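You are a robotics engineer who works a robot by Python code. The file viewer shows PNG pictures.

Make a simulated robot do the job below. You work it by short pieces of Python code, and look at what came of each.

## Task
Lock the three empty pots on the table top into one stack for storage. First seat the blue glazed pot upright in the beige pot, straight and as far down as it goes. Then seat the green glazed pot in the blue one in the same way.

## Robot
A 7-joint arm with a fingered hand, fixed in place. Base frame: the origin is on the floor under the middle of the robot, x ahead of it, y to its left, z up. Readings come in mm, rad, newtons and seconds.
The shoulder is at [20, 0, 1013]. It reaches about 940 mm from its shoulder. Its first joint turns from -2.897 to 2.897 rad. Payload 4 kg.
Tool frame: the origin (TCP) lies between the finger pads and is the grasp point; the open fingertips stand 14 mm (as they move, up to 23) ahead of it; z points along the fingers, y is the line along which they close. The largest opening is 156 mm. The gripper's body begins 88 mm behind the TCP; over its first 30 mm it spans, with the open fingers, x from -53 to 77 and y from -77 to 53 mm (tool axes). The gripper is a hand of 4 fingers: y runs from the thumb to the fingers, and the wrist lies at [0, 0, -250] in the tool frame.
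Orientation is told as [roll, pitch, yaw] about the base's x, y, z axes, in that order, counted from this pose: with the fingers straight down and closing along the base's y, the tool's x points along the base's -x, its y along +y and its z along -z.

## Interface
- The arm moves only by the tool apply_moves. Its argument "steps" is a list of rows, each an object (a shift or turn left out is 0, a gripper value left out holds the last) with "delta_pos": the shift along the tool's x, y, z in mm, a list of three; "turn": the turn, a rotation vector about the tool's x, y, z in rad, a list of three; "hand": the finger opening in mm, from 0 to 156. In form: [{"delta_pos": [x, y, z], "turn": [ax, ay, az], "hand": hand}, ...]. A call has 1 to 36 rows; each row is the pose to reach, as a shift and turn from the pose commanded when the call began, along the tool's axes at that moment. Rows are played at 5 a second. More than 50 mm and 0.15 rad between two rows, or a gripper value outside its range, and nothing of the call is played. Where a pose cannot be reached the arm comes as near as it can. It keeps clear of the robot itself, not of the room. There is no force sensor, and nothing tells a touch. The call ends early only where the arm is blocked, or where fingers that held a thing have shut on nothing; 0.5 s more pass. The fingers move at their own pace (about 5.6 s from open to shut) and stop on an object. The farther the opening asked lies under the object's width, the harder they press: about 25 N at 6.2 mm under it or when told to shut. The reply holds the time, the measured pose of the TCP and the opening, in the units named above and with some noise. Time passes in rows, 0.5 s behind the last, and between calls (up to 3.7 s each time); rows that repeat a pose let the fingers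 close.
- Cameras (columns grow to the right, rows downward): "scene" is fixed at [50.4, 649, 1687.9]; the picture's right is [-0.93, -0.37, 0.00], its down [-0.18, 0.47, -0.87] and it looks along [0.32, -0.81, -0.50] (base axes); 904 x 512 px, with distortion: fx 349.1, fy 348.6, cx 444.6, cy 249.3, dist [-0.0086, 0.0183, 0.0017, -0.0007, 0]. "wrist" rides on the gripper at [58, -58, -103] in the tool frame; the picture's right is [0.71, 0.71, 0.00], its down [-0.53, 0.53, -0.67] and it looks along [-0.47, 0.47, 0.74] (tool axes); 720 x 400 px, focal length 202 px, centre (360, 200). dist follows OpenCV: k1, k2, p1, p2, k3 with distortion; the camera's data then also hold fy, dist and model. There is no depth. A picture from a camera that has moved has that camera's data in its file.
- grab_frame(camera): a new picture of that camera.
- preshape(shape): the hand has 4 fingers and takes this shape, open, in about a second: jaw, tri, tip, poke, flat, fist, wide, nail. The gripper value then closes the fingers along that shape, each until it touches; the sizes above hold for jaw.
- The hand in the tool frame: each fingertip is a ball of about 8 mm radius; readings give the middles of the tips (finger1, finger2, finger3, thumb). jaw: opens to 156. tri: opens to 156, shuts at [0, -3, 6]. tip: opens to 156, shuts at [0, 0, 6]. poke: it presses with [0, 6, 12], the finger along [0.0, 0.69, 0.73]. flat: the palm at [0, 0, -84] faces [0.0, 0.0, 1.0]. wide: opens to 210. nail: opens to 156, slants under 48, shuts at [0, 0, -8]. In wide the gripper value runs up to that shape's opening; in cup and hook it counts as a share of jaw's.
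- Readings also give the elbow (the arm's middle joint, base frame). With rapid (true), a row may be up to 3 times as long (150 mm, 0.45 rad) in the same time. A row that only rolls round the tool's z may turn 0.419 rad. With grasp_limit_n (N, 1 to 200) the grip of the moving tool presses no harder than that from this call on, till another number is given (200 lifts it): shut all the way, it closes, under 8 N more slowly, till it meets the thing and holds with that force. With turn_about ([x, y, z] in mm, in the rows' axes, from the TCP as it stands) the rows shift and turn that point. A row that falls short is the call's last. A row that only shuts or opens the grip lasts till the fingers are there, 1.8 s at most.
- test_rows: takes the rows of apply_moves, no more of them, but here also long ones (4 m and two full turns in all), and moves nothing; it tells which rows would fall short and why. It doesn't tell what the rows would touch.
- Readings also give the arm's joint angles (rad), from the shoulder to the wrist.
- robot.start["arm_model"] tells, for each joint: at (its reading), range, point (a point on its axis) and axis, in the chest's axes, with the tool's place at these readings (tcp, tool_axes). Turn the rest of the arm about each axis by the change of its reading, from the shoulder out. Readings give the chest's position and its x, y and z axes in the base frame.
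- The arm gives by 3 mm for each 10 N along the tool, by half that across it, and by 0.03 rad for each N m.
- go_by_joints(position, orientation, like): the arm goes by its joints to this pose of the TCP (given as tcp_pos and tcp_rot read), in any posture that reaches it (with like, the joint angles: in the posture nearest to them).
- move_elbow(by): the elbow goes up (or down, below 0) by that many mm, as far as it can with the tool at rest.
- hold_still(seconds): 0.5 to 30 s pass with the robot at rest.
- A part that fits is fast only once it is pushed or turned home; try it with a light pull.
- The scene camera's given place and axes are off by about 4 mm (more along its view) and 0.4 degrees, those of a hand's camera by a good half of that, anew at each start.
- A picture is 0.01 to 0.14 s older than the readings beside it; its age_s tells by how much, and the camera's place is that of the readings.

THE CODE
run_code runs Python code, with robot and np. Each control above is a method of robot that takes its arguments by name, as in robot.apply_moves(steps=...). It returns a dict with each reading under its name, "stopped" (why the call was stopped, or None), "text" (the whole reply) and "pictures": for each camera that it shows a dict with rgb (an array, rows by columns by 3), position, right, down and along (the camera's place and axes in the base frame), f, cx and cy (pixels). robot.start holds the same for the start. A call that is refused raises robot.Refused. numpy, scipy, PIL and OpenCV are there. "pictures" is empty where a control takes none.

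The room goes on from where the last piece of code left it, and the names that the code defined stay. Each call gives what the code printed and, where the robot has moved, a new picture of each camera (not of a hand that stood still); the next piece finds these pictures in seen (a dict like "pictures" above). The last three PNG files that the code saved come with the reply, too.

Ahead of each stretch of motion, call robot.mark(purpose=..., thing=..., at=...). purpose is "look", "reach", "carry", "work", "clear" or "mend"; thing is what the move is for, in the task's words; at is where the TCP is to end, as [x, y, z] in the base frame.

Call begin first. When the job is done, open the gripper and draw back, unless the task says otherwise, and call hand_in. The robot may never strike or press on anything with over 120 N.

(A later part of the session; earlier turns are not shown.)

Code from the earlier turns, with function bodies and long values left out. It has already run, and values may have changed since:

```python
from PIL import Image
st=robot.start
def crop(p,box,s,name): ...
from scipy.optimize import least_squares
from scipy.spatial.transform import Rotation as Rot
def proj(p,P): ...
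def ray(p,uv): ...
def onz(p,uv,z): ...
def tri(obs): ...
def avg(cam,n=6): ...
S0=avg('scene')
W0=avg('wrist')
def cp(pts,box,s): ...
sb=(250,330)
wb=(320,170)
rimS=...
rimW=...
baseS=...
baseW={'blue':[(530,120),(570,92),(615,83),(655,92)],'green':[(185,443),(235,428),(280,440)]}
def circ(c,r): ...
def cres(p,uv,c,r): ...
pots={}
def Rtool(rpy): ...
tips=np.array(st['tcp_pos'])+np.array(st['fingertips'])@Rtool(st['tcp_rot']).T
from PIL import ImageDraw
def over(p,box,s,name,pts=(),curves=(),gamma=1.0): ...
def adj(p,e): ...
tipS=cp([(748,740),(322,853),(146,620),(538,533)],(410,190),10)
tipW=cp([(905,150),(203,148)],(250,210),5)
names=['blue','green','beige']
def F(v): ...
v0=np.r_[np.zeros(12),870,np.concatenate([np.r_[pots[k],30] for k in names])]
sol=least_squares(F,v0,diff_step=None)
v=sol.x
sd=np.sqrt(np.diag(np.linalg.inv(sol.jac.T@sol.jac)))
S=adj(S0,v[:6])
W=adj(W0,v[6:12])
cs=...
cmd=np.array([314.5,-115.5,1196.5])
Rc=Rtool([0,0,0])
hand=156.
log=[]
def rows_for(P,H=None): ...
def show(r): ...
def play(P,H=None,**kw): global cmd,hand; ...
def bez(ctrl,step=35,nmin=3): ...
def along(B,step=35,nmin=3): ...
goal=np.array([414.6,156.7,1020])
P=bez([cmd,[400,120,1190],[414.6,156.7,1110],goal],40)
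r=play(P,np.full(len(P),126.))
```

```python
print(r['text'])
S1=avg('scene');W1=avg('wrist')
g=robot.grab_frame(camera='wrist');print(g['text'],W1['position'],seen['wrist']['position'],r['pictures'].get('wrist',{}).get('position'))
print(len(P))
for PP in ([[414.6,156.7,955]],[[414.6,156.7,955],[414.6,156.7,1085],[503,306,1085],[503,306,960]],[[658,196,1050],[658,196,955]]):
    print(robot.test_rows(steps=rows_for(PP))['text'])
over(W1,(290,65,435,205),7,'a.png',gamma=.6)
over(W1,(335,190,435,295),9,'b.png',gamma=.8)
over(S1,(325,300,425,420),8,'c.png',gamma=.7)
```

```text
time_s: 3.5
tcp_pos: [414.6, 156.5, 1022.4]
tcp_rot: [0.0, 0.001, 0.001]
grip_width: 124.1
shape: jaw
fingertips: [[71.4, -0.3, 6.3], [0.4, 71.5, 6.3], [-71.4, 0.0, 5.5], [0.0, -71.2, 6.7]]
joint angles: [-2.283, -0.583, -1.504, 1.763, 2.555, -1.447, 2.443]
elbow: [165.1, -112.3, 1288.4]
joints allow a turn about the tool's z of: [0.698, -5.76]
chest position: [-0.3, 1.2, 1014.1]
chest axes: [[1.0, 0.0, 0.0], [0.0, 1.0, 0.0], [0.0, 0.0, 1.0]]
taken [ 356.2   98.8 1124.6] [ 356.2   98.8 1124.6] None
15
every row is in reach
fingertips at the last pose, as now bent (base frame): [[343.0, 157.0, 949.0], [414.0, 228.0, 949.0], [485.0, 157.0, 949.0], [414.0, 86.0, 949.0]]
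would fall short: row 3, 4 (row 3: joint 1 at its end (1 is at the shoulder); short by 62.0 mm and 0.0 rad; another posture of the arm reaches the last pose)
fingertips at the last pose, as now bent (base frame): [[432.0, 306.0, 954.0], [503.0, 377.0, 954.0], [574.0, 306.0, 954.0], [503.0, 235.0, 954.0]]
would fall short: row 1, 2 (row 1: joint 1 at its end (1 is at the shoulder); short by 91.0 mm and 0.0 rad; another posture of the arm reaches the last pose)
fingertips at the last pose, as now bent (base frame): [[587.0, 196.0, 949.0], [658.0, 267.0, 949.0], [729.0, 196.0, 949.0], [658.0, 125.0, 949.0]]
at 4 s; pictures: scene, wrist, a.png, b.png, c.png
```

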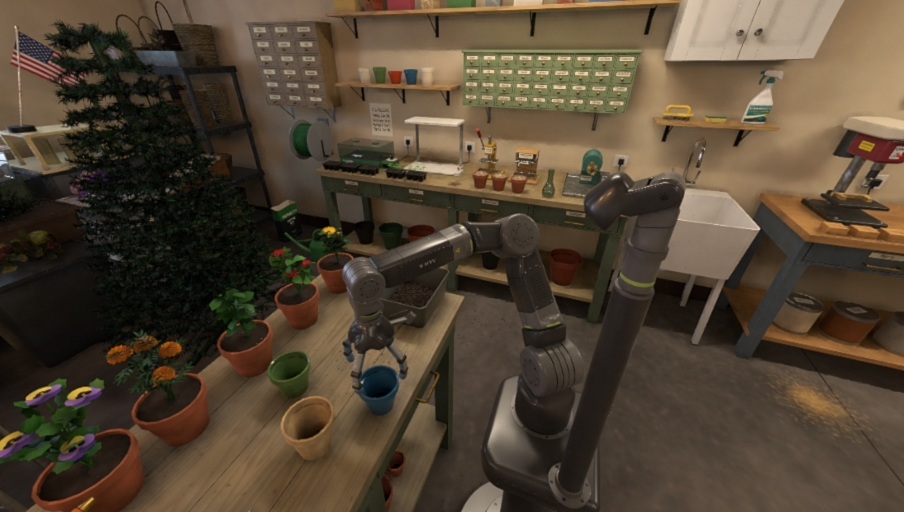

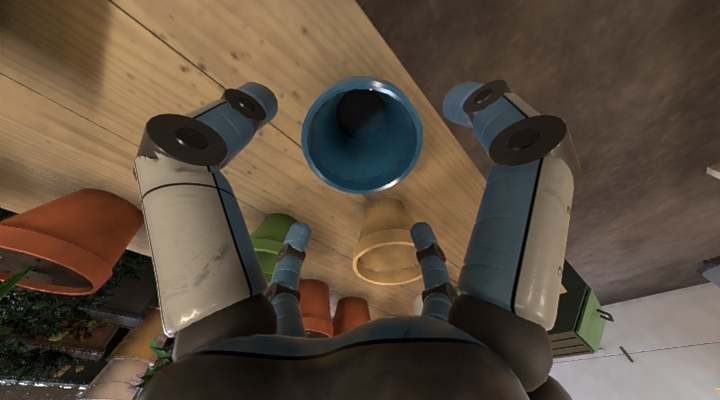

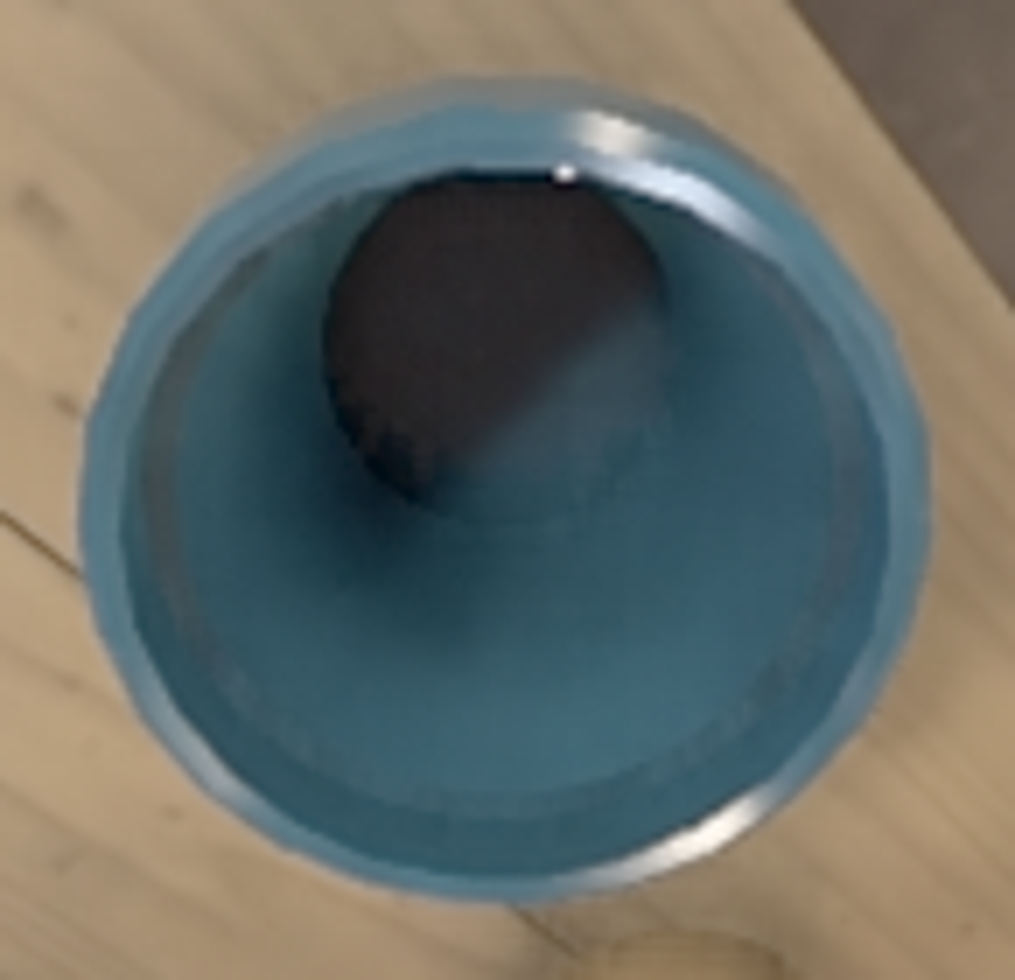

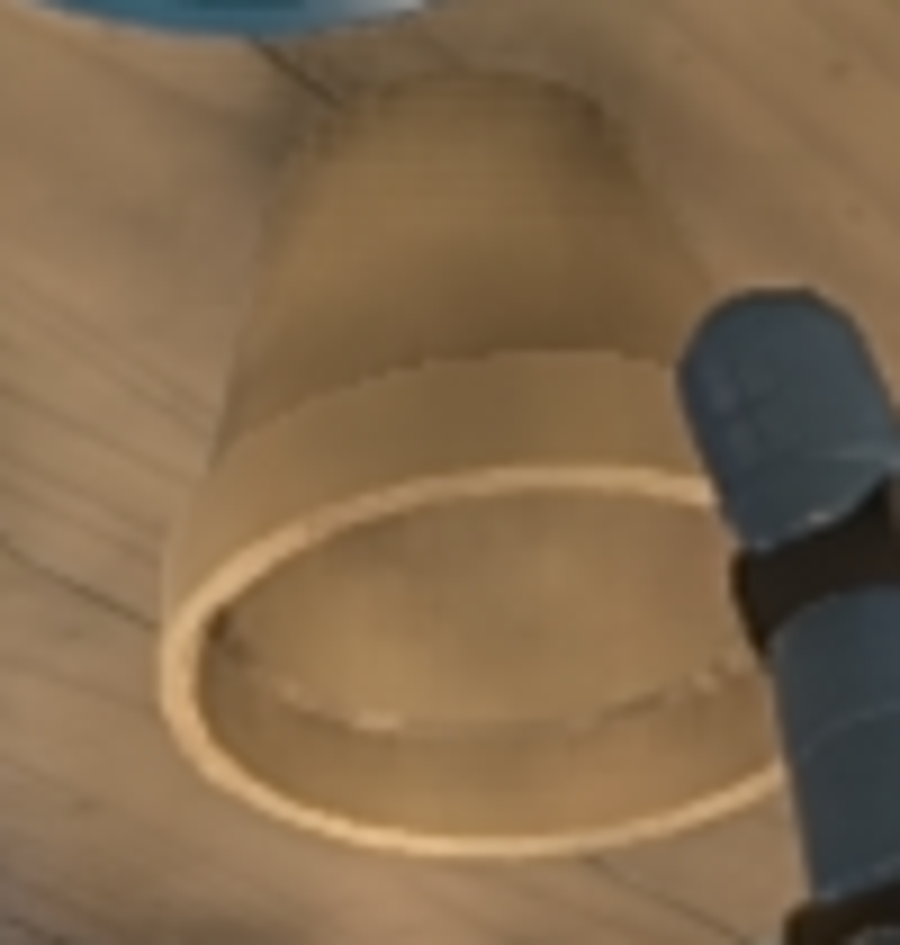

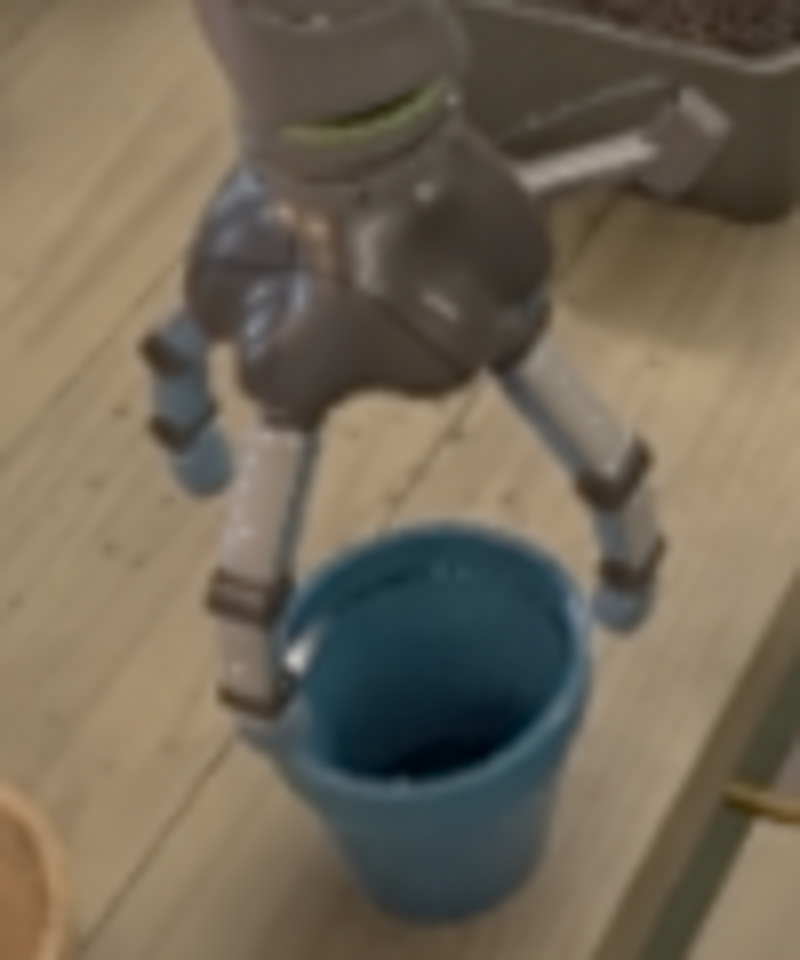

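```python
am=st['arm_model'];q0=np.array(am['at']);PT=np.array(am['point'])+[0,0,1013];AX=np.array(am['axis']);AX/=np.linalg.norm(AX,axis=1,keepdims=True);RG=np.array(am['range'])
def fk(q):
    R=np.eye(3);t=np.zeros(3);pts=[]
    for i in range(7):
        pts.append(R@PT[i]+t)
        Ri=Rot.from_rotvec(AX[i]*(q[i]-q0[i])).as_matrix()
        t=t+R@(PT[i]-Ri@PT[i]);R=R@Ri
    return R@(np.array(am['tcp'])+[0,0,1013])+t,R@np.array(am['tool_axes']).T,np.array(pts)
def swivel(q):
    _,_,p=fk(q);n=p[5]-p[1];n/=np.linalg.norm(n);e=p[3]-p[1];u=np.array([0,0,1.])-n[2]*n;u/=np.linalg.norm(u);w=np.cross(n,u)
    return np.arctan2(e@w,e@u)
q1=np.array(r['joint angles'])
print(fk(q1)[0],fk(q1)[2][3],swivel(q0),swivel(q1))
def ik(p,R,sw,qs):
    def f(q):
        a,b,_=fk(q);return np.r_[(a-p)/300,Rot.from_matrix(b@R.T).as_rotvec(),swivel(q)-sw]
    return least_squares(f,qs).x
for sw in (swivel(q1),.9,1.05,1.2,1.4):
    q=q1;print('swivel',sw)
    for p in ([414.6,156.7,1020],[414.6,156.7,955],[414.6,156.7,1085],[503,306,1100],[503,306,950],[658,196,1080],[658,196,955]):
        q=ik(np.array(p),Rc,sw,q);print(p,q,fk(q)[2][3],'margin',np.minimum(q-RG[:,0],RG[:,1]-q).min().round(2))
```

```text
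[ 414.26  157.16 1021.82] [ 163.94 -109.89 1286.2 ] 0.4887897144591475 0.6993826349096167
swivel 0.6993826349096167
[414.6, 156.7, 1020] [-2.28 -0.58 -1.51  1.77  2.55 -1.44  2.44] [ 164.24 -110.18 1285.93] margin 0.31
[414.6, 156.7, 955] [-2.33 -0.63 -1.61  1.89  2.49 -1.3   2.49] [ 178.73 -114.46 1275.95] margin 0.38
[414.6, 156.7, 1085] [-2.29 -0.54 -1.46  1.61  2.6  -1.6   2.4 ] [ 156.09  -99.48 1294.1 ] margin 0.26
[503, 306, 1100] [-3.3  -0.74 -2.18  0.81  2.54 -1.8   2.38] [ 248.49   67.74 1238.03] margin -0.44
[503, 306, 950] [-3.12 -0.8  -2.12  1.26  2.47 -1.42  2.51] [ 268.42   25.82 1225.27] margin -0.26
[658, 196, 1080] [-3.37 -1.02 -2.6   0.22  2.65 -1.86  1.92] [ 301.58   86.29 1156.88] margin -0.51
[658, 196, 955] [-3.38 -1.19 -2.62  0.22  2.65 -1.76  1.92] [ 321.07   92.28 1103.97] margin -0.52
swivel 0.9
[414.6, 156.7, 1020] [-2.31 -0.75 -1.41  1.77  2.41 -1.53  2.56] [ 193.41 -134.91 1256.24] margin 0.44
[414.6, 156.7, 955] [-2.33 -0.8  -1.5   1.89  2.33 -1.4   2.61] [ 206.03 -142.1  1242.42] margin 0.4
[414.6, 156.7, 1085] [-2.33 -0.69 -1.36  1.61  2.46 -1.67  2.52] [ 185.4  -121.13 1268.75] margin 0.33
[503, 306, 1100] [-3.25 -0.82 -1.96  0.81  2.36 -1.85  2.44] [ 262.27   59.77 1225.53] margin -0.38
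[503, 306, 950] [-3.05 -0.91 -1.92  1.26  2.3  -1.5   2.59] [ 287.83    9.59 1201.71] margin -0.18
[658, 196, 1080] [-3.35 -1.03 -2.39  0.22  2.46 -1.87  1.94] [ 301.61   86.26 1156.84] margin -0.49
[658, 196, 955] [-3.36 -1.2  -2.42  0.22  2.46 -1.77  1.94] [ 321.09   92.25 1103.93] margin -0.5
swivel 1.05
[414.6, 156.7, 1020] [-2.34 -0.86 -1.35  1.77  2.31 -1.61  2.64] [ 215.36 -148.07 1230.59] margin 0.36
[414.6, 156.7, 955] [-2.35 -0.92 -1.43  1.89  2.23 -1.49  2.68] [ 226.17 -157.29 1213.47] margin 0.32
[414.6, 156.7, 1085] [-2.37 -0.8  -1.29  1.61  2.36 -1.74  2.59] [ 207.72 -132.33 1246.85] margin 0.26
[503, 306, 1100] [-3.22 -0.88 -1.81  0.81  2.24 -1.89  2.48] [ 272.19   56.   1214.74] margin -0.36
[503, 306, 950] [-3.02 -1.   -1.78  1.26  2.17 -1.56  2.64] [ 301.23    0.9  1181.36] margin -0.15
[658, 196, 1080] [-3.34 -1.04 -2.25  0.22  2.32 -1.88  1.95] [ 301.63   86.25 1156.81] margin -0.48
[658, 196, 955] [-3.35 -1.21 -2.28  0.22  2.33 -1.78  1.95] [ 321.1    92.24 1103.9 ] margin -0.49
swivel 1.2
[414.6, 156.7, 1020] [-2.38 -0.98 -1.28  1.77  2.21 -1.7   2.71] [ 236.87 -156.34 1202.64] margin 0.29
[414.6, 156.7, 955] [-2.37 -1.05 -1.37  1.89  2.13 -1.58  2.75] [ 245.57 -167.4  1181.92] margin 0.25
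[414.6, 156.7, 1085] [-2.42 -0.91 -1.22  1.61  2.27 -1.82  2.66] [ 229.85 -138.95 1222.99] margin 0.19
[503, 306, 1100] [-3.21 -0.94 -1.66  0.81  2.11 -1.93  2.52] [ 281.55   54.19 1202.97] margin -0.34
[503, 306, 950] [-3.   -1.1  -1.66  1.26  2.05 -1.64  2.68] [ 313.33   -4.64 1159.19] margin -0.14
[658, 196, 1080] [-3.33 -1.06 -2.11  0.22  2.19 -1.89  1.96] [ 301.65   86.25 1156.77] margin -0.47
[658, 196, 955] [-3.34 -1.23 -2.14  0.22  2.19 -1.79  1.96] [ 321.12   92.24 1103.86] margin -0.48
swivel 1.4
[414.6, 156.7, 1020] [-2.44 -1.14 -1.19  1.77  2.09 -1.82  2.79] [ 264.04 -159.45 1162.87] margin 0.19
[414.6, 156.7, 955] [-2.42 -1.21 -1.28  1.89  2.01 -1.72  2.82] [ 269.52 -172.62 1137.01] margin 0.18
[414.6, 156.7, 1085] [-2.49 -1.05 -1.13  1.61  2.15 -1.93  2.75] [ 258.18 -140.44 1189.02] margin 0.08
[503, 306, 1100] [-3.21 -1.02 -1.48  0.81  1.94 -2.    2.55] [ 292.78   54.92 1186.23] margin -0.34
[503, 306, 950] [-3.   -1.22 -1.5   1.26  1.89 -1.74  2.73] [ 327.     -6.89 1127.63] margin -0.14
[658, 196, 1080] [-3.32 -1.07 -1.92  0.22  2.01 -1.91  1.97] [ 301.67   86.26 1156.73] margin -0.46
[658, 196, 955] [-3.33 -1.24 -1.97  0.22  2.02 -1.81  1.96] [ 321.13   92.26 1103.81] margin -0.47
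at 4 s; pictures: none, as the robot has not moved
```

```python
def tipsz(q):
    p,R,_=fk(q);T=p+np.array([[71,0,6],[0,71,6],[-71,0,6],[0,-71,6]])@R.T;return T[:,2].min()-9
for sw in (.45,.55,.7):
  for yaw in (0,):
    qb=ik(np.array([414.6,156.7,1020]),Rtool([0,0,yaw]),sw,np.array([.86,.58,1.63,1.77,2.55,-1.44,2.44]))
    print('sw',sw,qb)
    for u in np.linspace(0,1,11):
        q=q1+(qb-q1)*u;p,R,pp=fk(q);print('  ',round(u,1),p,'tilt',np.arccos(-R[2,2]).round(2),'low',tipsz(q).round(0))
print(np.linalg.norm(PT[3]-PT[1]),np.linalg.norm(PT[5]-PT[3]))
# tub corner heights
print(tri([(S,cp([(577,226)],(180,220),3)[0]),(W,cp([(485,592)],(100,0),3)[0])]),tri([(S,cp([(727,264)],(180,220),3)[0]),(W,cp([(638,420)],(100,0),3)[0])]))
```

```text
sw 0.45 [ 0.85  0.38  1.48  1.77  2.75 -1.36  2.28]
   0.0 [ 414.26  157.16 1021.82] tilt 0.0 low 1007.0
   0.1 [ 412.4   140.18 1092.18] tilt 0.17 low 1065.0
   0.2 [ 401.32  135.2  1139.37] tilt 0.31 low 1103.0
   0.3 [ 391.4   142.28 1158.92] tilt 0.41 low 1117.0
   0.4 [ 388.99  155.   1151.55] tilt 0.47 low 1108.0
   0.5 [ 393.9   165.74 1122.87] tilt 0.49 low 1082.0
   0.6 [ 401.5   170.42 1082.35] tilt 0.46 low 1044.0
   0.7 [ 407.12  169.8  1041.51] tilt 0.39 low 1003.0
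   0.8 [ 409.61  167.04 1011.88] tilt 0.29 low 978.0
   0.9 [ 411.3   163.57 1002.86] tilt 0.16 low 977.0
code9:9: RuntimeWarning: invalid value encountered in arccos
  q=q1+(qb-q1)*u;p,R,pp=fk(q);print('  ',round(u,1),p,'tilt',np.arccos(-R[2,2]).round(2),'low',tipsz(q).round(0))
   1.0 [ 414.6  156.7 1020. ] tilt nan low 1005.0
sw 0.55 [ 0.86  0.46  1.55  1.77  2.67 -1.39  2.35]
   0.0 [ 414.26  157.16 1021.82] tilt 0.0 low 1007.0
   0.1 [ 412.16  140.7  1093.84] tilt 0.18 low 1066.0
   0.2 [ 400.72  137.31 1140.44] tilt 0.33 low 1103.0
   0.3 [ 391.24  146.24 1157.19] tilt 0.44 low 1114.0
   0.4 [ 389.89  160.01 1145.47] tilt 0.51 low 1102.0
   0.5 [ 395.6   170.53 1112.06] tilt 0.53 low 1072.0
   0.6 [ 402.91  174.23 1067.84] tilt 0.5 low 1026.0
   0.7 [ 407.29  172.84 1025.67] tilt 0.43 low 984.0
   0.8 [408.59 169.92 997.98] tilt 0.32 low 962.0
   0.9 [410.23 166.04 994.43] tilt 0.17 low 967.0
   1.0 [ 414.6  156.7 1020. ] tilt nan low 1005.0
sw 0.7 [ 0.86  0.58  1.63  1.77  2.55 -1.44  2.44]
   0.0 [ 414.26  157.16 1021.82] tilt 0.0 low 1007.0
   0.1 [ 411.54  141.63 1095.93] tilt 0.19 low 1067.0
   0.2 [ 399.44  140.71 1141.39] tilt 0.36 low 1103.0
   0.3 [ 390.41  152.35 1153.92] tilt 0.48 low 1110.0
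   0.4 [ 390.28  167.54 1135.92] tilt 0.56 low 1092.0
   0.5 [ 396.61  177.72 1095.92] tilt 0.58 low 1052.0
   0.6 [ 402.99  180.24 1046.78] tilt 0.56 low 1000.0
   0.7 [ 405.31  178.18 1003.17] tilt 0.48 low 957.0
   0.8 [405.19 175.38 978.64] tilt 0.36 low 939.0
   0.9 [407.64 170.73 982.94] tilt 0.2 low 954.0
   1.0 [ 414.6  156.7 1020. ] tilt nan low 1005.0
327.7774549904249 366.2095984542185
(array([ 599.93, -124.76,  978.32]), [array([-0.  , -0.01]), array([-0.02, -0.01])]) (array([ 419.71, -124.65,  978.39]), [array([0.03, 0.02]), array([-0.06,  0.05])])
at 4 s; pictures: none, as the robot has not moved
```

```python
A=lambda p:cp(p,(290,65),7);B=lambda p:cp(p,(335,190),9)
bo=A([(80,510),(88,420),(130,315),(205,218),(440,105),(570,108),(810,215),(888,322),(928,450),(925,580),(875,715),(790,815),(640,888),(490,905),(340,878),(205,795),(115,670)])
bi=A([(122,520),(140,395),(215,280),(330,205),(450,170),(560,172),(700,220),(820,315),(882,440),(885,580),(835,710),(745,805),(620,862),(490,876),(350,852),(230,775),(145,650)])
bs1=A([(142,480),(170,620),(240,725),(350,795),(490,820),(640,795),(770,720),(845,600),(868,480)])
bs2=A([(175,480),(200,610),(260,700),(370,770),(490,792),(630,770),(750,690),(815,590),(835,480)])
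bb=A([(323,350),(345,440),(420,505),(500,522),(600,490),(660,410),(672,330),(640,235),(360,235)])
eo=B([(160,680),(185,610),(270,540),(400,485),(550,465),(700,478),(200,770),(320,833),(480,857),(640,842),(770,795)])
ei=B([(197,675),(220,612),(300,553),(420,507),(550,490),(700,503),(230,755),(330,812),(480,838),(640,820),(770,768)])
ec=B([(225,445),(330,392),(450,357),(560,350),(660,360)])
eb=B([(345,105),(400,80),(480,70),(560,82),(605,115)])
es=B([(290,690),(380,722),(480,732),(590,722),(705,683)])
def tcp_of(p):
    Ac=np.c_[p['right'],p['down'],p['along']];R=Ac@A0.T
    return p['position']-R@c0,R
R0=Rtool(st['tcp_rot']);A0=R0.T@np.c_[W0['right'],W0['down'],W0['along']];c0=R0.T@(W0['position']-st['tcp_pos']);print(c0,tcp_of(W1)[0])
tips1=np.array([414.6,156.5,1022])+np.array(r['fingertips'])@Rc.T
tipS1=cp([(620,606),(202,468)],(325,300),8)
def F2(v):
    S=adj(S0,v[:6]);W=adj(W1,v[6:12]);W['position']=W['position']+v[30:33];zt=v[12]
    b=v[13:18];e=v[23:28]
    return np.r_[F(v[:28]),v[30:33]/.6,(proj(S,tips1[[0,2]])-tipS1).ravel()/.5,cres(W,bo,b[:3],b[3]+v[28])/.6,cres(W,bi,b[:3],b[3]-v[28])/.6,cres(W,eo,e[:3],e[3]+v[29])/.4,cres(W,ei,e[:3],e[3]-v[29])/.4,cres(W,eb,[e[0],e[1],zt],e[4])/.5]
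sol=least_squares(F2,np.r_[v[:28],2,2,0,0,0]);v2=sol.x
sd=np.sqrt(np.diag(np.linalg.inv(sol.jac.T@sol.jac)))
print(v2[:13],sd[:13]);print(v2[13:28].reshape(3,5),v2[28:]);print(sd[13:28].reshape(3,5));print(np.sqrt((sol.fun**2).mean()))
S=adj(S0,v2[:6]);W=adj(W1,v2[6:12])
for n,pts,c,z0,r0 in [('bs1',bs1,v2[13:16],-18,44),('bs2',bs2,v2[13:16],-20,41),('bb',bb,v2[13:16],-80,28),('ec',ec,v2[23:26],-20,52),('es',es,v2[23:26],-20,46)]:
    s=least_squares(lambda u:cres(W,pts,c+[0,0,u[0]],u[1]),[z0,r0]);print(n,s.x,np.abs(s.fun).max())
```

```text
[  59.36  -57.74 -102.54] [ 415.37  156.68 1022.03]
[  3.44   1.28   3.51  -0.07   0.38   0.22  -0.91  -0.83   0.07  -0.12   0.11   0.02 876.65] [2.27 2.24 2.13 0.14 0.14 0.11 0.72 0.7  0.96 0.09 0.1  0.14 1.99]
[[413.8  157.04 964.33  49.16  31.64]
 [656.49 196.15 963.83  48.69  30.44]
 [501.39 305.8  979.15  52.33  34.45]] [ 2.65  2.83 -0.12 -0.76 -0.68]
[[0.76 0.72 0.96 0.22 1.09]
 [1.32 0.97 1.29 0.33 1.33]
 [0.96 0.89 1.06 0.21 1.04]]
0.6514535477884492
bs1 [-11.23  46.32] 0.8818555766631957
bs2 [-13.66  42.63] 0.7559513853033675
bb [-75.42  28.46] 0.6420261736007637
ec [-15.92  57.82] 0.23887847412843927
es [-17.04  47.05] 0.21919772340818908
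at 4 s; pictures: none, as the robot has not moved
```

```python
def jac(q):
    p,R,_=fk(q);J=np.zeros((6,7))
    for i in range(7):
        d=np.zeros(7);d[i]=1e-5;a,b,_=fk(q+d);J[:3,i]=(a-p)/1e-5/1000;J[3:,i]=Rot.from_matrix(b@R.T).as_rotvec()/1e-5
    return J
def track(q,p1,R1,n=40):
    p0,Ra,_=fk(q);w=Rot.from_matrix(R1@Ra.T).as_rotvec();q=q.copy()
    for u in np.linspace(0,1,n+1)[1:]:
        pt=p0+(np.array(p1)-p0)*u;Rt=Rot.from_rotvec(w*u).as_matrix()@Ra
        for _ in range(3):
            a,b,_=fk(q);e=np.r_[(pt-a)/1000,Rot.from_matrix(Rt@b.T).as_rotvec()];J=jac(q)
            q+=J.T@np.linalg.solve(J@J.T+1e-5*np.eye(6),e)
    return q
q=q0.copy()
for p in P:q=track(q,p,Rc,5)
print(q,q1)
az=np.arctan2(196,636.5);tax=np.array([np.sin(az),-np.cos(az),0])
Rt=Rot.from_rotvec(tax*.09).as_matrix()@Rc;print(Rt[:,2])
for sw in(.45,.55,.7):
    q=ik(np.array([413.8,157,1075]),Rc,sw,np.array([.86,.58,1.63,1.77,2.55,-1.44,2.44]));print('sw',sw,q,'low',[int(tipsz(q1+(q-q1)*u)) for u in np.linspace(0,1,21)])
    for p,R in(([414,157,962],Rc),([414,157,1085],Rc),([501,306,1085],Rc),([501,306,990],Rc),([501,306,1040],Rc),([656,196,1010],Rt),([656,196,962],Rt),([650,196,1020],Rt),([600,235,1105],Rt),([501,306,1105],Rt),([501,306,1010],Rt)):
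        q=track(q,p,R,20);print('  ',p,q,np.minimum(q-RG[:,0],RG[:,1]-q).min().round(2),np.linalg.norm(fk(q)[0]-p).round(1))
```

```text
[-0.97  0.1  -0.63  1.77  3.2  -1.29  1.9 ] [-2.28 -0.58 -1.5   1.76  2.56 -1.45  2.44]
[ 0.09  0.03 -1.  ]
sw 0.45 [ 0.88  0.36  1.54  1.64  2.78 -1.5   2.26] low [1006, 1040, 1070, 1094, 1113, 1126, 1133, 1133, 1129, 1121, 1109, 1095, 1077, 1058, 1042, 1030, 1022, 1021, 1027, 1040, 1059]
   [414, 157, 962] [ 0.79  0.44  1.4   1.88  2.68 -1.22  2.33] 0.18 0.0
   [414, 157, 1085] [ 0.87  0.35  1.54  1.61  2.79 -1.52  2.25] 0.07 0.0
   [501, 306, 1085] [-0.08  0.78  1.11  0.89  2.44 -1.78  2.44] 0.23 0.0
   [501, 306, 990] [ 0.04  0.8   1.1   1.19  2.44 -1.53  2.51] 0.42 0.0
   [501, 306, 1040] [-0.01  0.78  1.11  1.06  2.45 -1.65  2.48] 0.36 0.0
   [656, 196, 1010] [-0.08  1.06  0.99  0.47  2.28 -1.71  2.04] 0.3 0.0
   [656, 196, 962] [ 0.03  1.05  1.    0.71  2.3  -1.56  2.12] 0.45 0.0
   [650, 196, 1020] [-0.06  1.03  1.    0.5   2.29 -1.71  2.06] 0.3 0.0
   [600, 235, 1105] [-0.23  0.96  0.99  0.31  2.27 -1.9   2.08] 0.1 0.0
   [501, 306, 1105] [-0.03  0.71  1.13  0.97  2.45 -1.7   2.46] 0.31 0.0
   [501, 306, 1010] [ 0.08  0.72  1.13  1.26  2.44 -1.45  2.53] 0.42 0.0
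sw 0.55 [ 0.88  0.43  1.6   1.64  2.71 -1.52  2.32] low [1006, 1041, 1071, 1095, 1113, 1125, 1130, 1129, 1123, 1112, 1099, 1081, 1060, 1041, 1024, 1013, 1008, 1009, 1018, 1035, 1059]
   [414, 157, 962] [ 0.81  0.5   1.46  1.88  2.61 -1.25  2.39] 0.25 0.0
   [414, 157, 1085] [ 0.87  0.43  1.6   1.61  2.71 -1.55  2.32] 0.15 0.0
   [501, 306, 1085] [-0.07  0.79  1.15  0.89  2.41 -1.79  2.46] 0.22 0.0
   [501, 306, 990] [ 0.05  0.83  1.15  1.19  2.41 -1.54  2.53] 0.45 0.0
   [501, 306, 1040] [ 0.    0.8   1.16  1.06  2.42 -1.66  2.5 ] 0.34 0.0
   [656, 196, 1010] [-0.07  1.07  1.03  0.47  2.24 -1.71  2.05] 0.3 0.0
   [656, 196, 962] [ 0.04  1.06  1.04  0.71  2.26 -1.57  2.13] 0.44 0.0
   [650, 196, 1020] [-0.06  1.04  1.04  0.5   2.25 -1.72  2.06] 0.29 0.0
   [600, 235, 1105] [-0.23  0.96  1.03  0.31  2.24 -1.91  2.08] 0.1 0.0
   [501, 306, 1105] [-0.02  0.72  1.17  0.97  2.41 -1.71  2.47] 0.29 0.0
   [501, 306, 1010] [ 0.1   0.75  1.17  1.26  2.41 -1.47  2.55] 0.45 0.0
sw 0.7 [ 0.86  0.55  1.68  1.64  2.6  -1.57  2.41] low [1006, 1042, 1072, 1096, 1113, 1123, 1126, 1122, 1114, 1100, 1082, 1058, 1036, 1015, 999, 989, 987, 992, 1006, 1029, 1059]
   [414, 157, 962] [ 0.82  0.62  1.55  1.88  2.5  -1.31  2.48] 0.36 0.0
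   [414, 157, 1085] [ 0.85  0.54  1.69  1.61  2.6  -1.6   2.41] 0.26 0.0
   [501, 306, 1085] [-0.05  0.82  1.22  0.89  2.35 -1.81  2.48] 0.2 0.0
   [501, 306, 990] [ 0.07  0.86  1.22  1.19  2.35 -1.57  2.56] 0.44 0.0
   [501, 306, 1040] [ 0.02  0.84  1.23  1.06  2.36 -1.69  2.52] 0.32 0.0
   [656, 196, 1010] [-0.06  1.08  1.1   0.47  2.18 -1.72  2.06] 0.28 0.0
   [656, 196, 962] [ 0.05  1.08  1.11  0.71  2.2  -1.59  2.15] 0.42 0.0
   [650, 196, 1020] [-0.05  1.06  1.11  0.5   2.19 -1.73  2.07] 0.28 0.0
   [600, 235, 1105] [-0.22  0.97  1.1   0.31  2.17 -1.92  2.09] 0.09 0.0
   [501, 306, 1105] [ 0.    0.76  1.25  0.97  2.35 -1.74  2.49] 0.27 0.0
   [501, 306, 1010] [ 0.12  0.79  1.24  1.26  2.34 -1.5   2.58] 0.43 0.0
at 4 s; pictures: none, as the robot has not moved
```

```python
goal=np.array([414.0,157,1075])
ql=ik(goal,Rc,.5,np.array([.86,.58,1.63,1.77,2.55,-1.44,2.44]))
robot.mark(purpose='reach',thing='blue glazed pot',at=goal.tolist())
r=robot.go_by_joints(position=goal.tolist(),orientation=[0,0,0],like=[float(x) for x in ql])
cmd=goal.copy();print(r['text'])
print(robot.test_rows(steps=rows_for([[414,157,962],[414,157,1085],[501,306,1085],[501,306,975]]))['text'])
```

```text
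time_s: 11.3
tcp_pos: [413.9, 158.0, 1074.2]
tcp_rot: [-0.004, 0.001, 0.006]
grip_width: 124.1
shape: jaw
fingertips: [[71.4, -0.3, 6.3], [0.4, 71.5, 6.3], [-71.4, 0.0, 5.5], [0.0, -71.2, 6.7]]
joint angles: [0.864, 0.379, 1.545, 1.634, 2.761, -1.506, 2.271]
elbow: [126.5, -69.3, 1313.7]
chest position: [-0.3, 1.2, 1014.1]
chest axes: [[1.0, 0.0, 0.0], [0.0, 1.0, 0.0], [0.0, 0.0, 1.0]]
every row is in reach
fingertips at the last pose, as now bent (base frame): [[430.0, 306.0, 969.0], [501.0, 377.0, 969.0], [572.0, 306.0, 969.0], [501.0, 235.0, 969.0]]
at 11 s; pictures: scene, wrist
```

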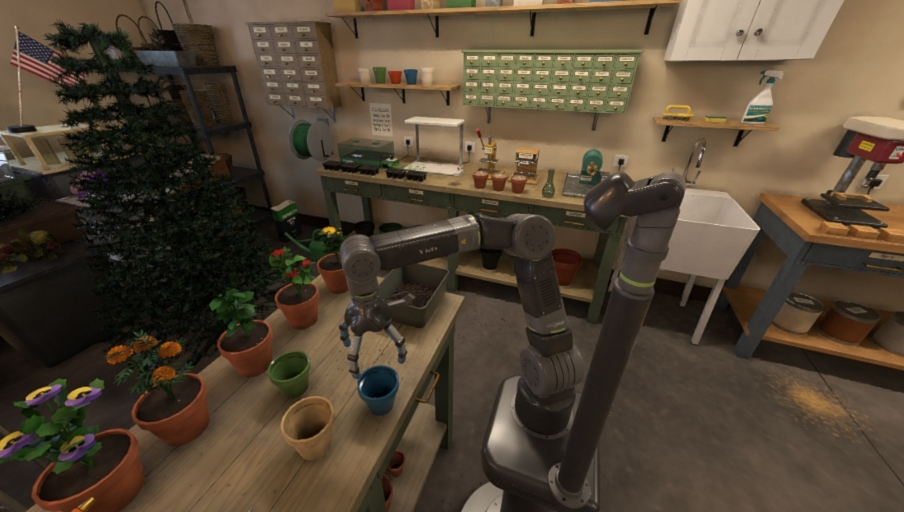

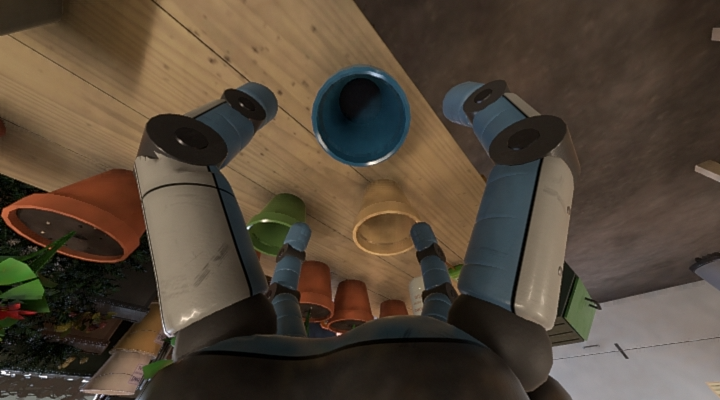

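```python
W2=avg('wrist');S2=avg('scene')
goal=np.array([413.9,156.8,962.5])
robot.mark(purpose='reach',thing='blue glazed pot',at=goal.tolist())
P=bez([cmd,goal],30)
r=play(P,np.full(len(P),118.))
W3=avg('wrist');S3=avg('scene')
eW=v2[6:12];eS=v2[:6]
bl=v2[13:16];gr=v2[18:21];be=v2[23:26]
cs=[circ(bl,51.8),circ(bl,46.5),circ(be,55.2),circ(be,49.5),circ(gr,51.5),circ(gr,46)]
a=adj(W2,eW);over(a,(235,55,435,265),5,'a.png',curves=[proj(a,c) for c in cs],gamma=.7)
a=adj(W3,eW);over(a,(220,50,500,330),4,'b.png',curves=[proj(a,c) for c in cs],gamma=.7)
over(S3,(325,320,425,430),8,'c.png',gamma=.7)
```

```text
{'stopped': None, 'time_s': 12.9, 'tcp_pos': [413.2, 157.0, 961.5], 'tcp_rot': [-0.004, 0.001, 0.006], 'grip_width': 114.2, 'fingertips': [[67.0, -0.4, 5.8], [-0.3, 67.5, 6.4], [-67.1, 0.0, 6.0], [0.3, -65.9, 5.8]]} cmd [413.9 156.8 962.5]
at 13 s; pictures: scene, wrist, a.png, b.png, c.png
```

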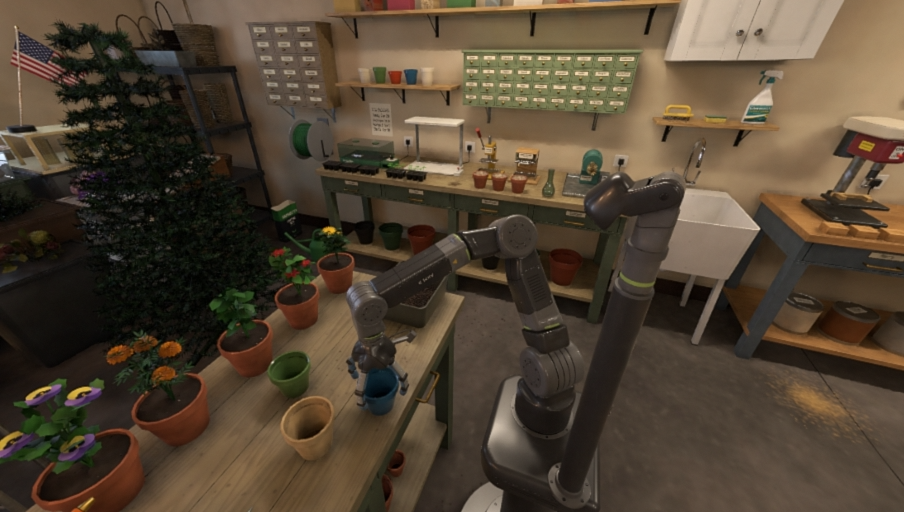

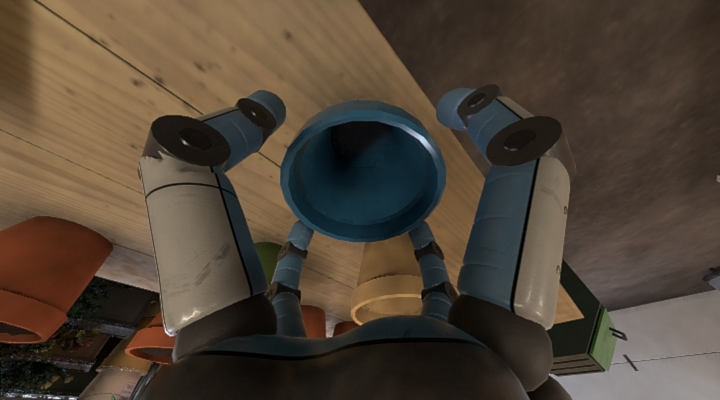

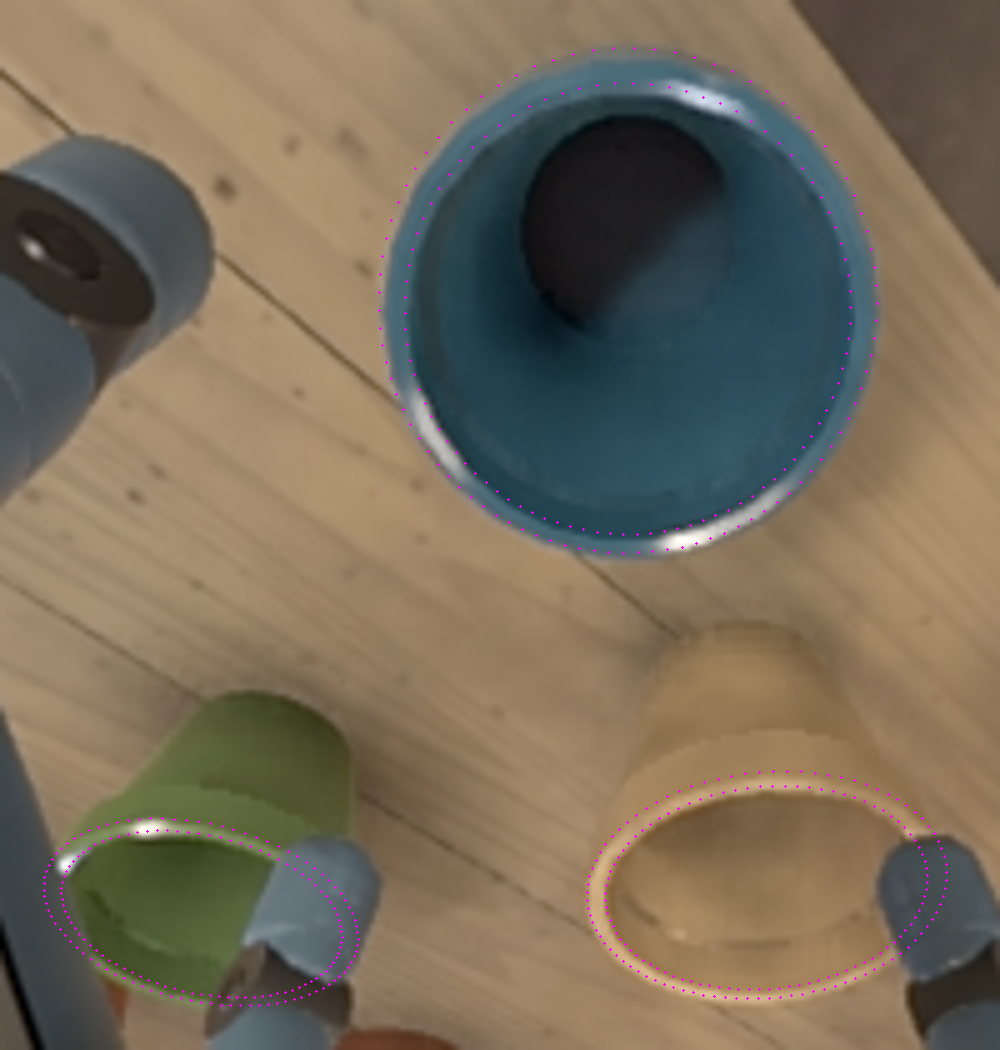

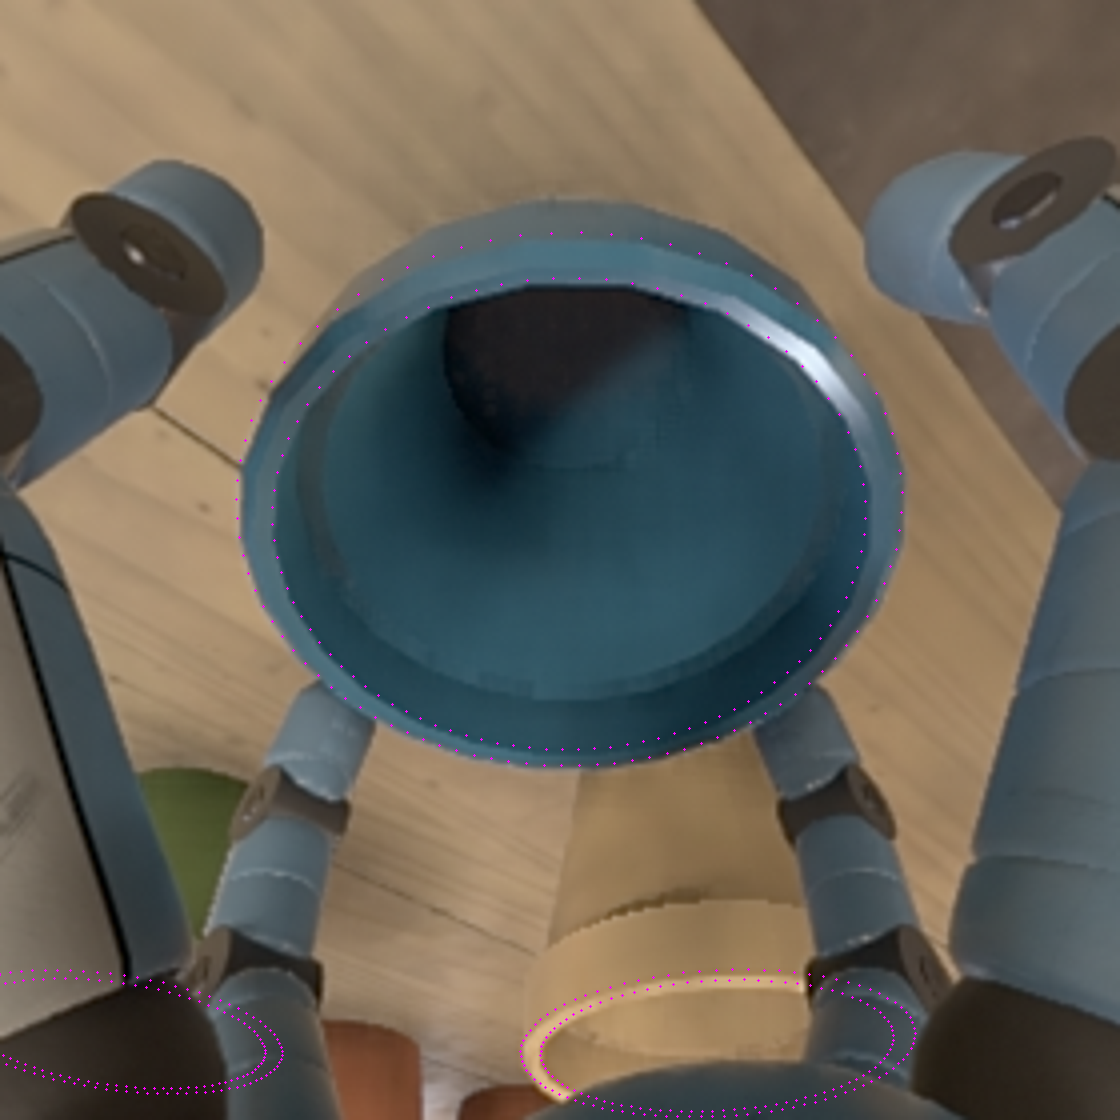

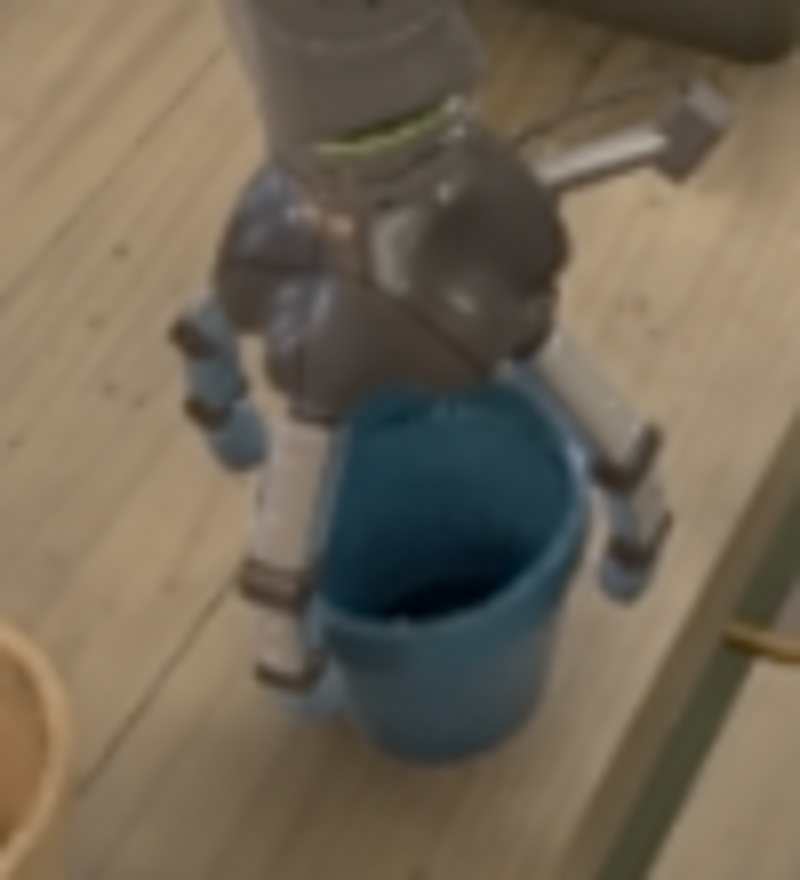

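```python
a=adj(W3,eW);C=lambda p:cp(p,(220,50),4)
pts=C([(400,243),(470,212),(560,198),(650,207),(740,243)])
for R_ in(50,51,52):print(R_,least_squares(lambda u:cres(a,pts,bl+[0,0,u[0]],R_),[-15]).x)
robot.mark(purpose='reach',thing='blue glazed pot',at=cmd.tolist())
r=play([cmd],[90.],grasp_limit_n=25)
W4=avg('wrist');a=adj(W4,eW);over(a,(220,50,500,330),4,'b.png',curves=[proj(a,c) for c in cs],gamma=.7)
```

```text
50 [-21.5]
51 [-17.23]
52 [-13.01]
{'stopped': None, 'time_s': 14.3, 'tcp_pos': [413.2, 157.1, 961.9], 'tcp_rot': [-0.004, 0.001, 0.006], 'grip_width': 91.9, 'fingertips': [[54.1, -0.9, 5.9], [0.4, 55.2, 7.1], [-53.7, -1.0, 7.1], [0.1, -54.4, 5.4]]} cmd [413.9 156.8 962.5]
at 14 s; pictures: scene, wrist, b.png
```

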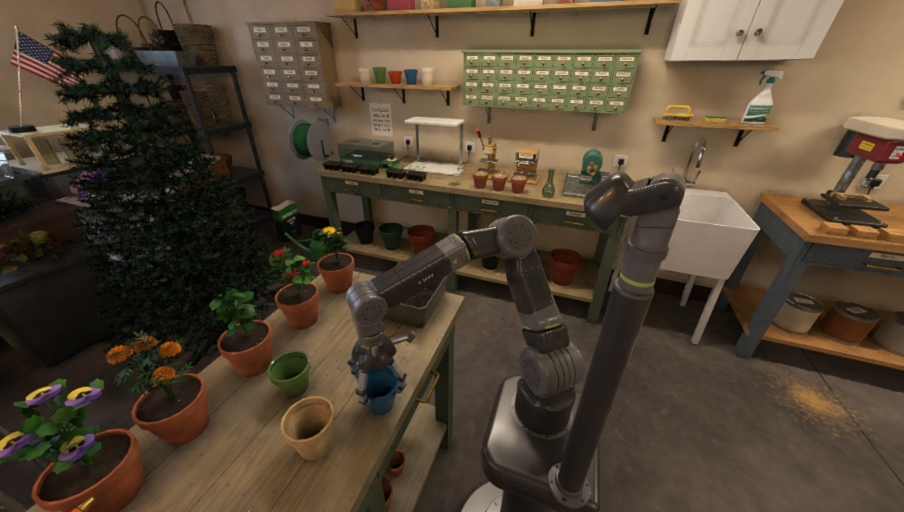

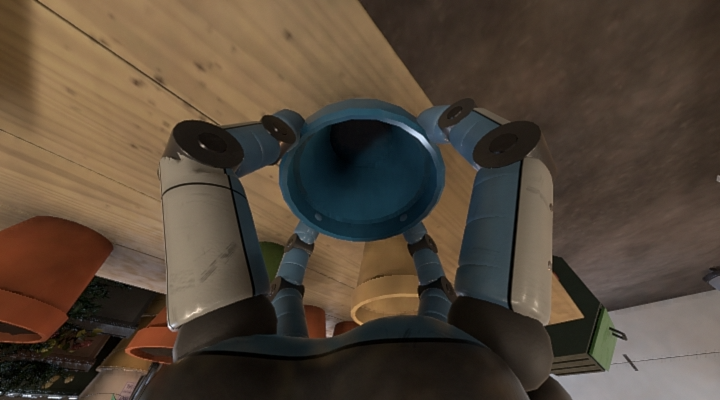

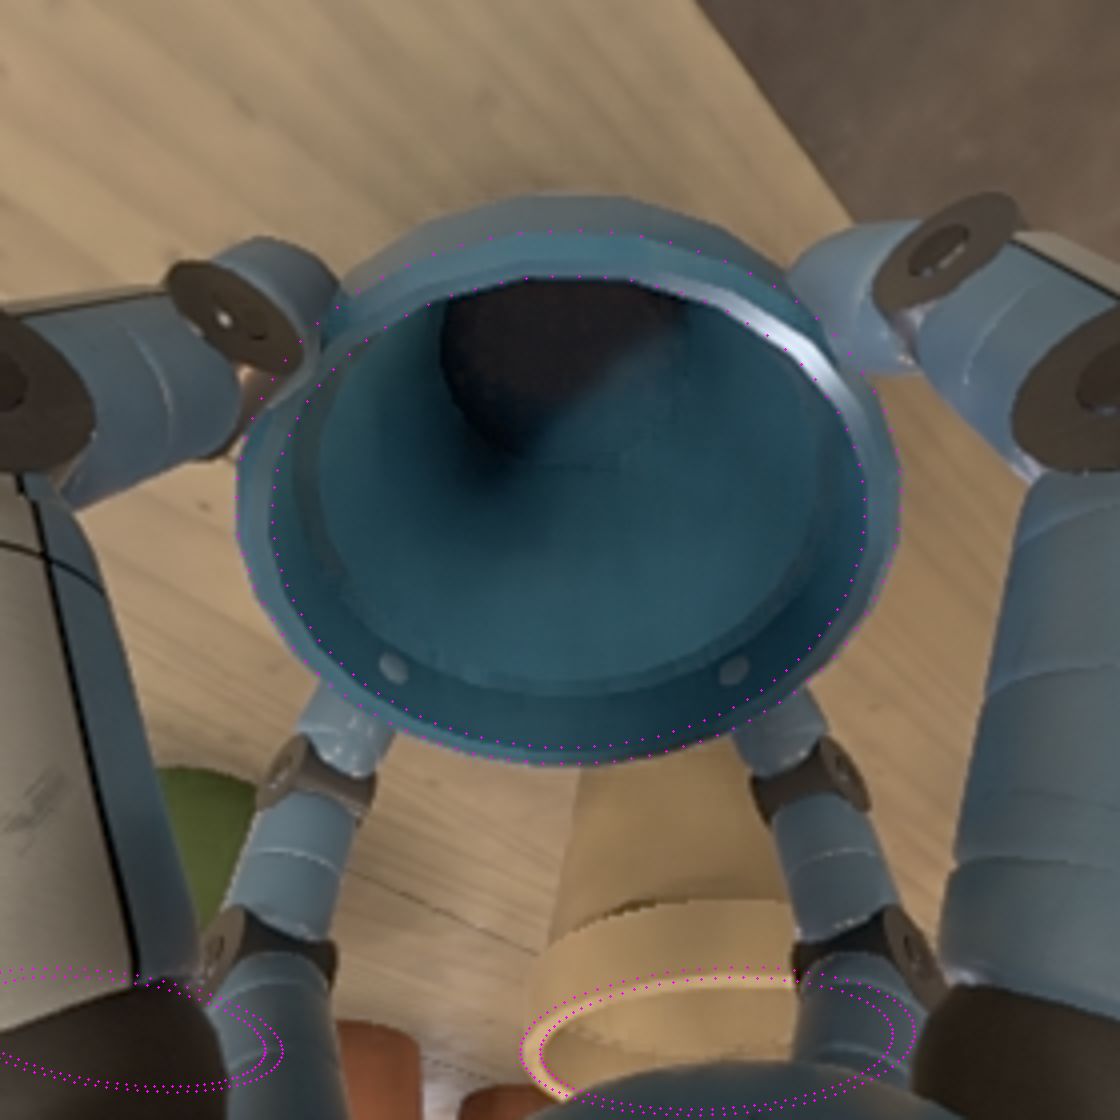

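```python
r=play([cmd],[78.],grasp_limit_n=25)
W4=avg('wrist');a=adj(W4,eW);over(a,(220,50,500,330),4,'b.png',curves=[proj(a,c) for c in cs],gamma=.7)
```

```text
{'stopped': None, 'time_s': 14.8, 'tcp_pos': [413.2, 156.8, 961.5], 'tcp_rot': [-0.006, 0.001, 0.006], 'grip_width': 88.6, 'fingertips': [[52.9, -0.1, 6.2], [-0.1, 54.3, 6.3], [-53.3, -0.1, 6.8], [0.0, -51.7, 7.0]]} cmd [413.9 156.8 962.5]
at 15 s; pictures: scene, wrist, b.png
```

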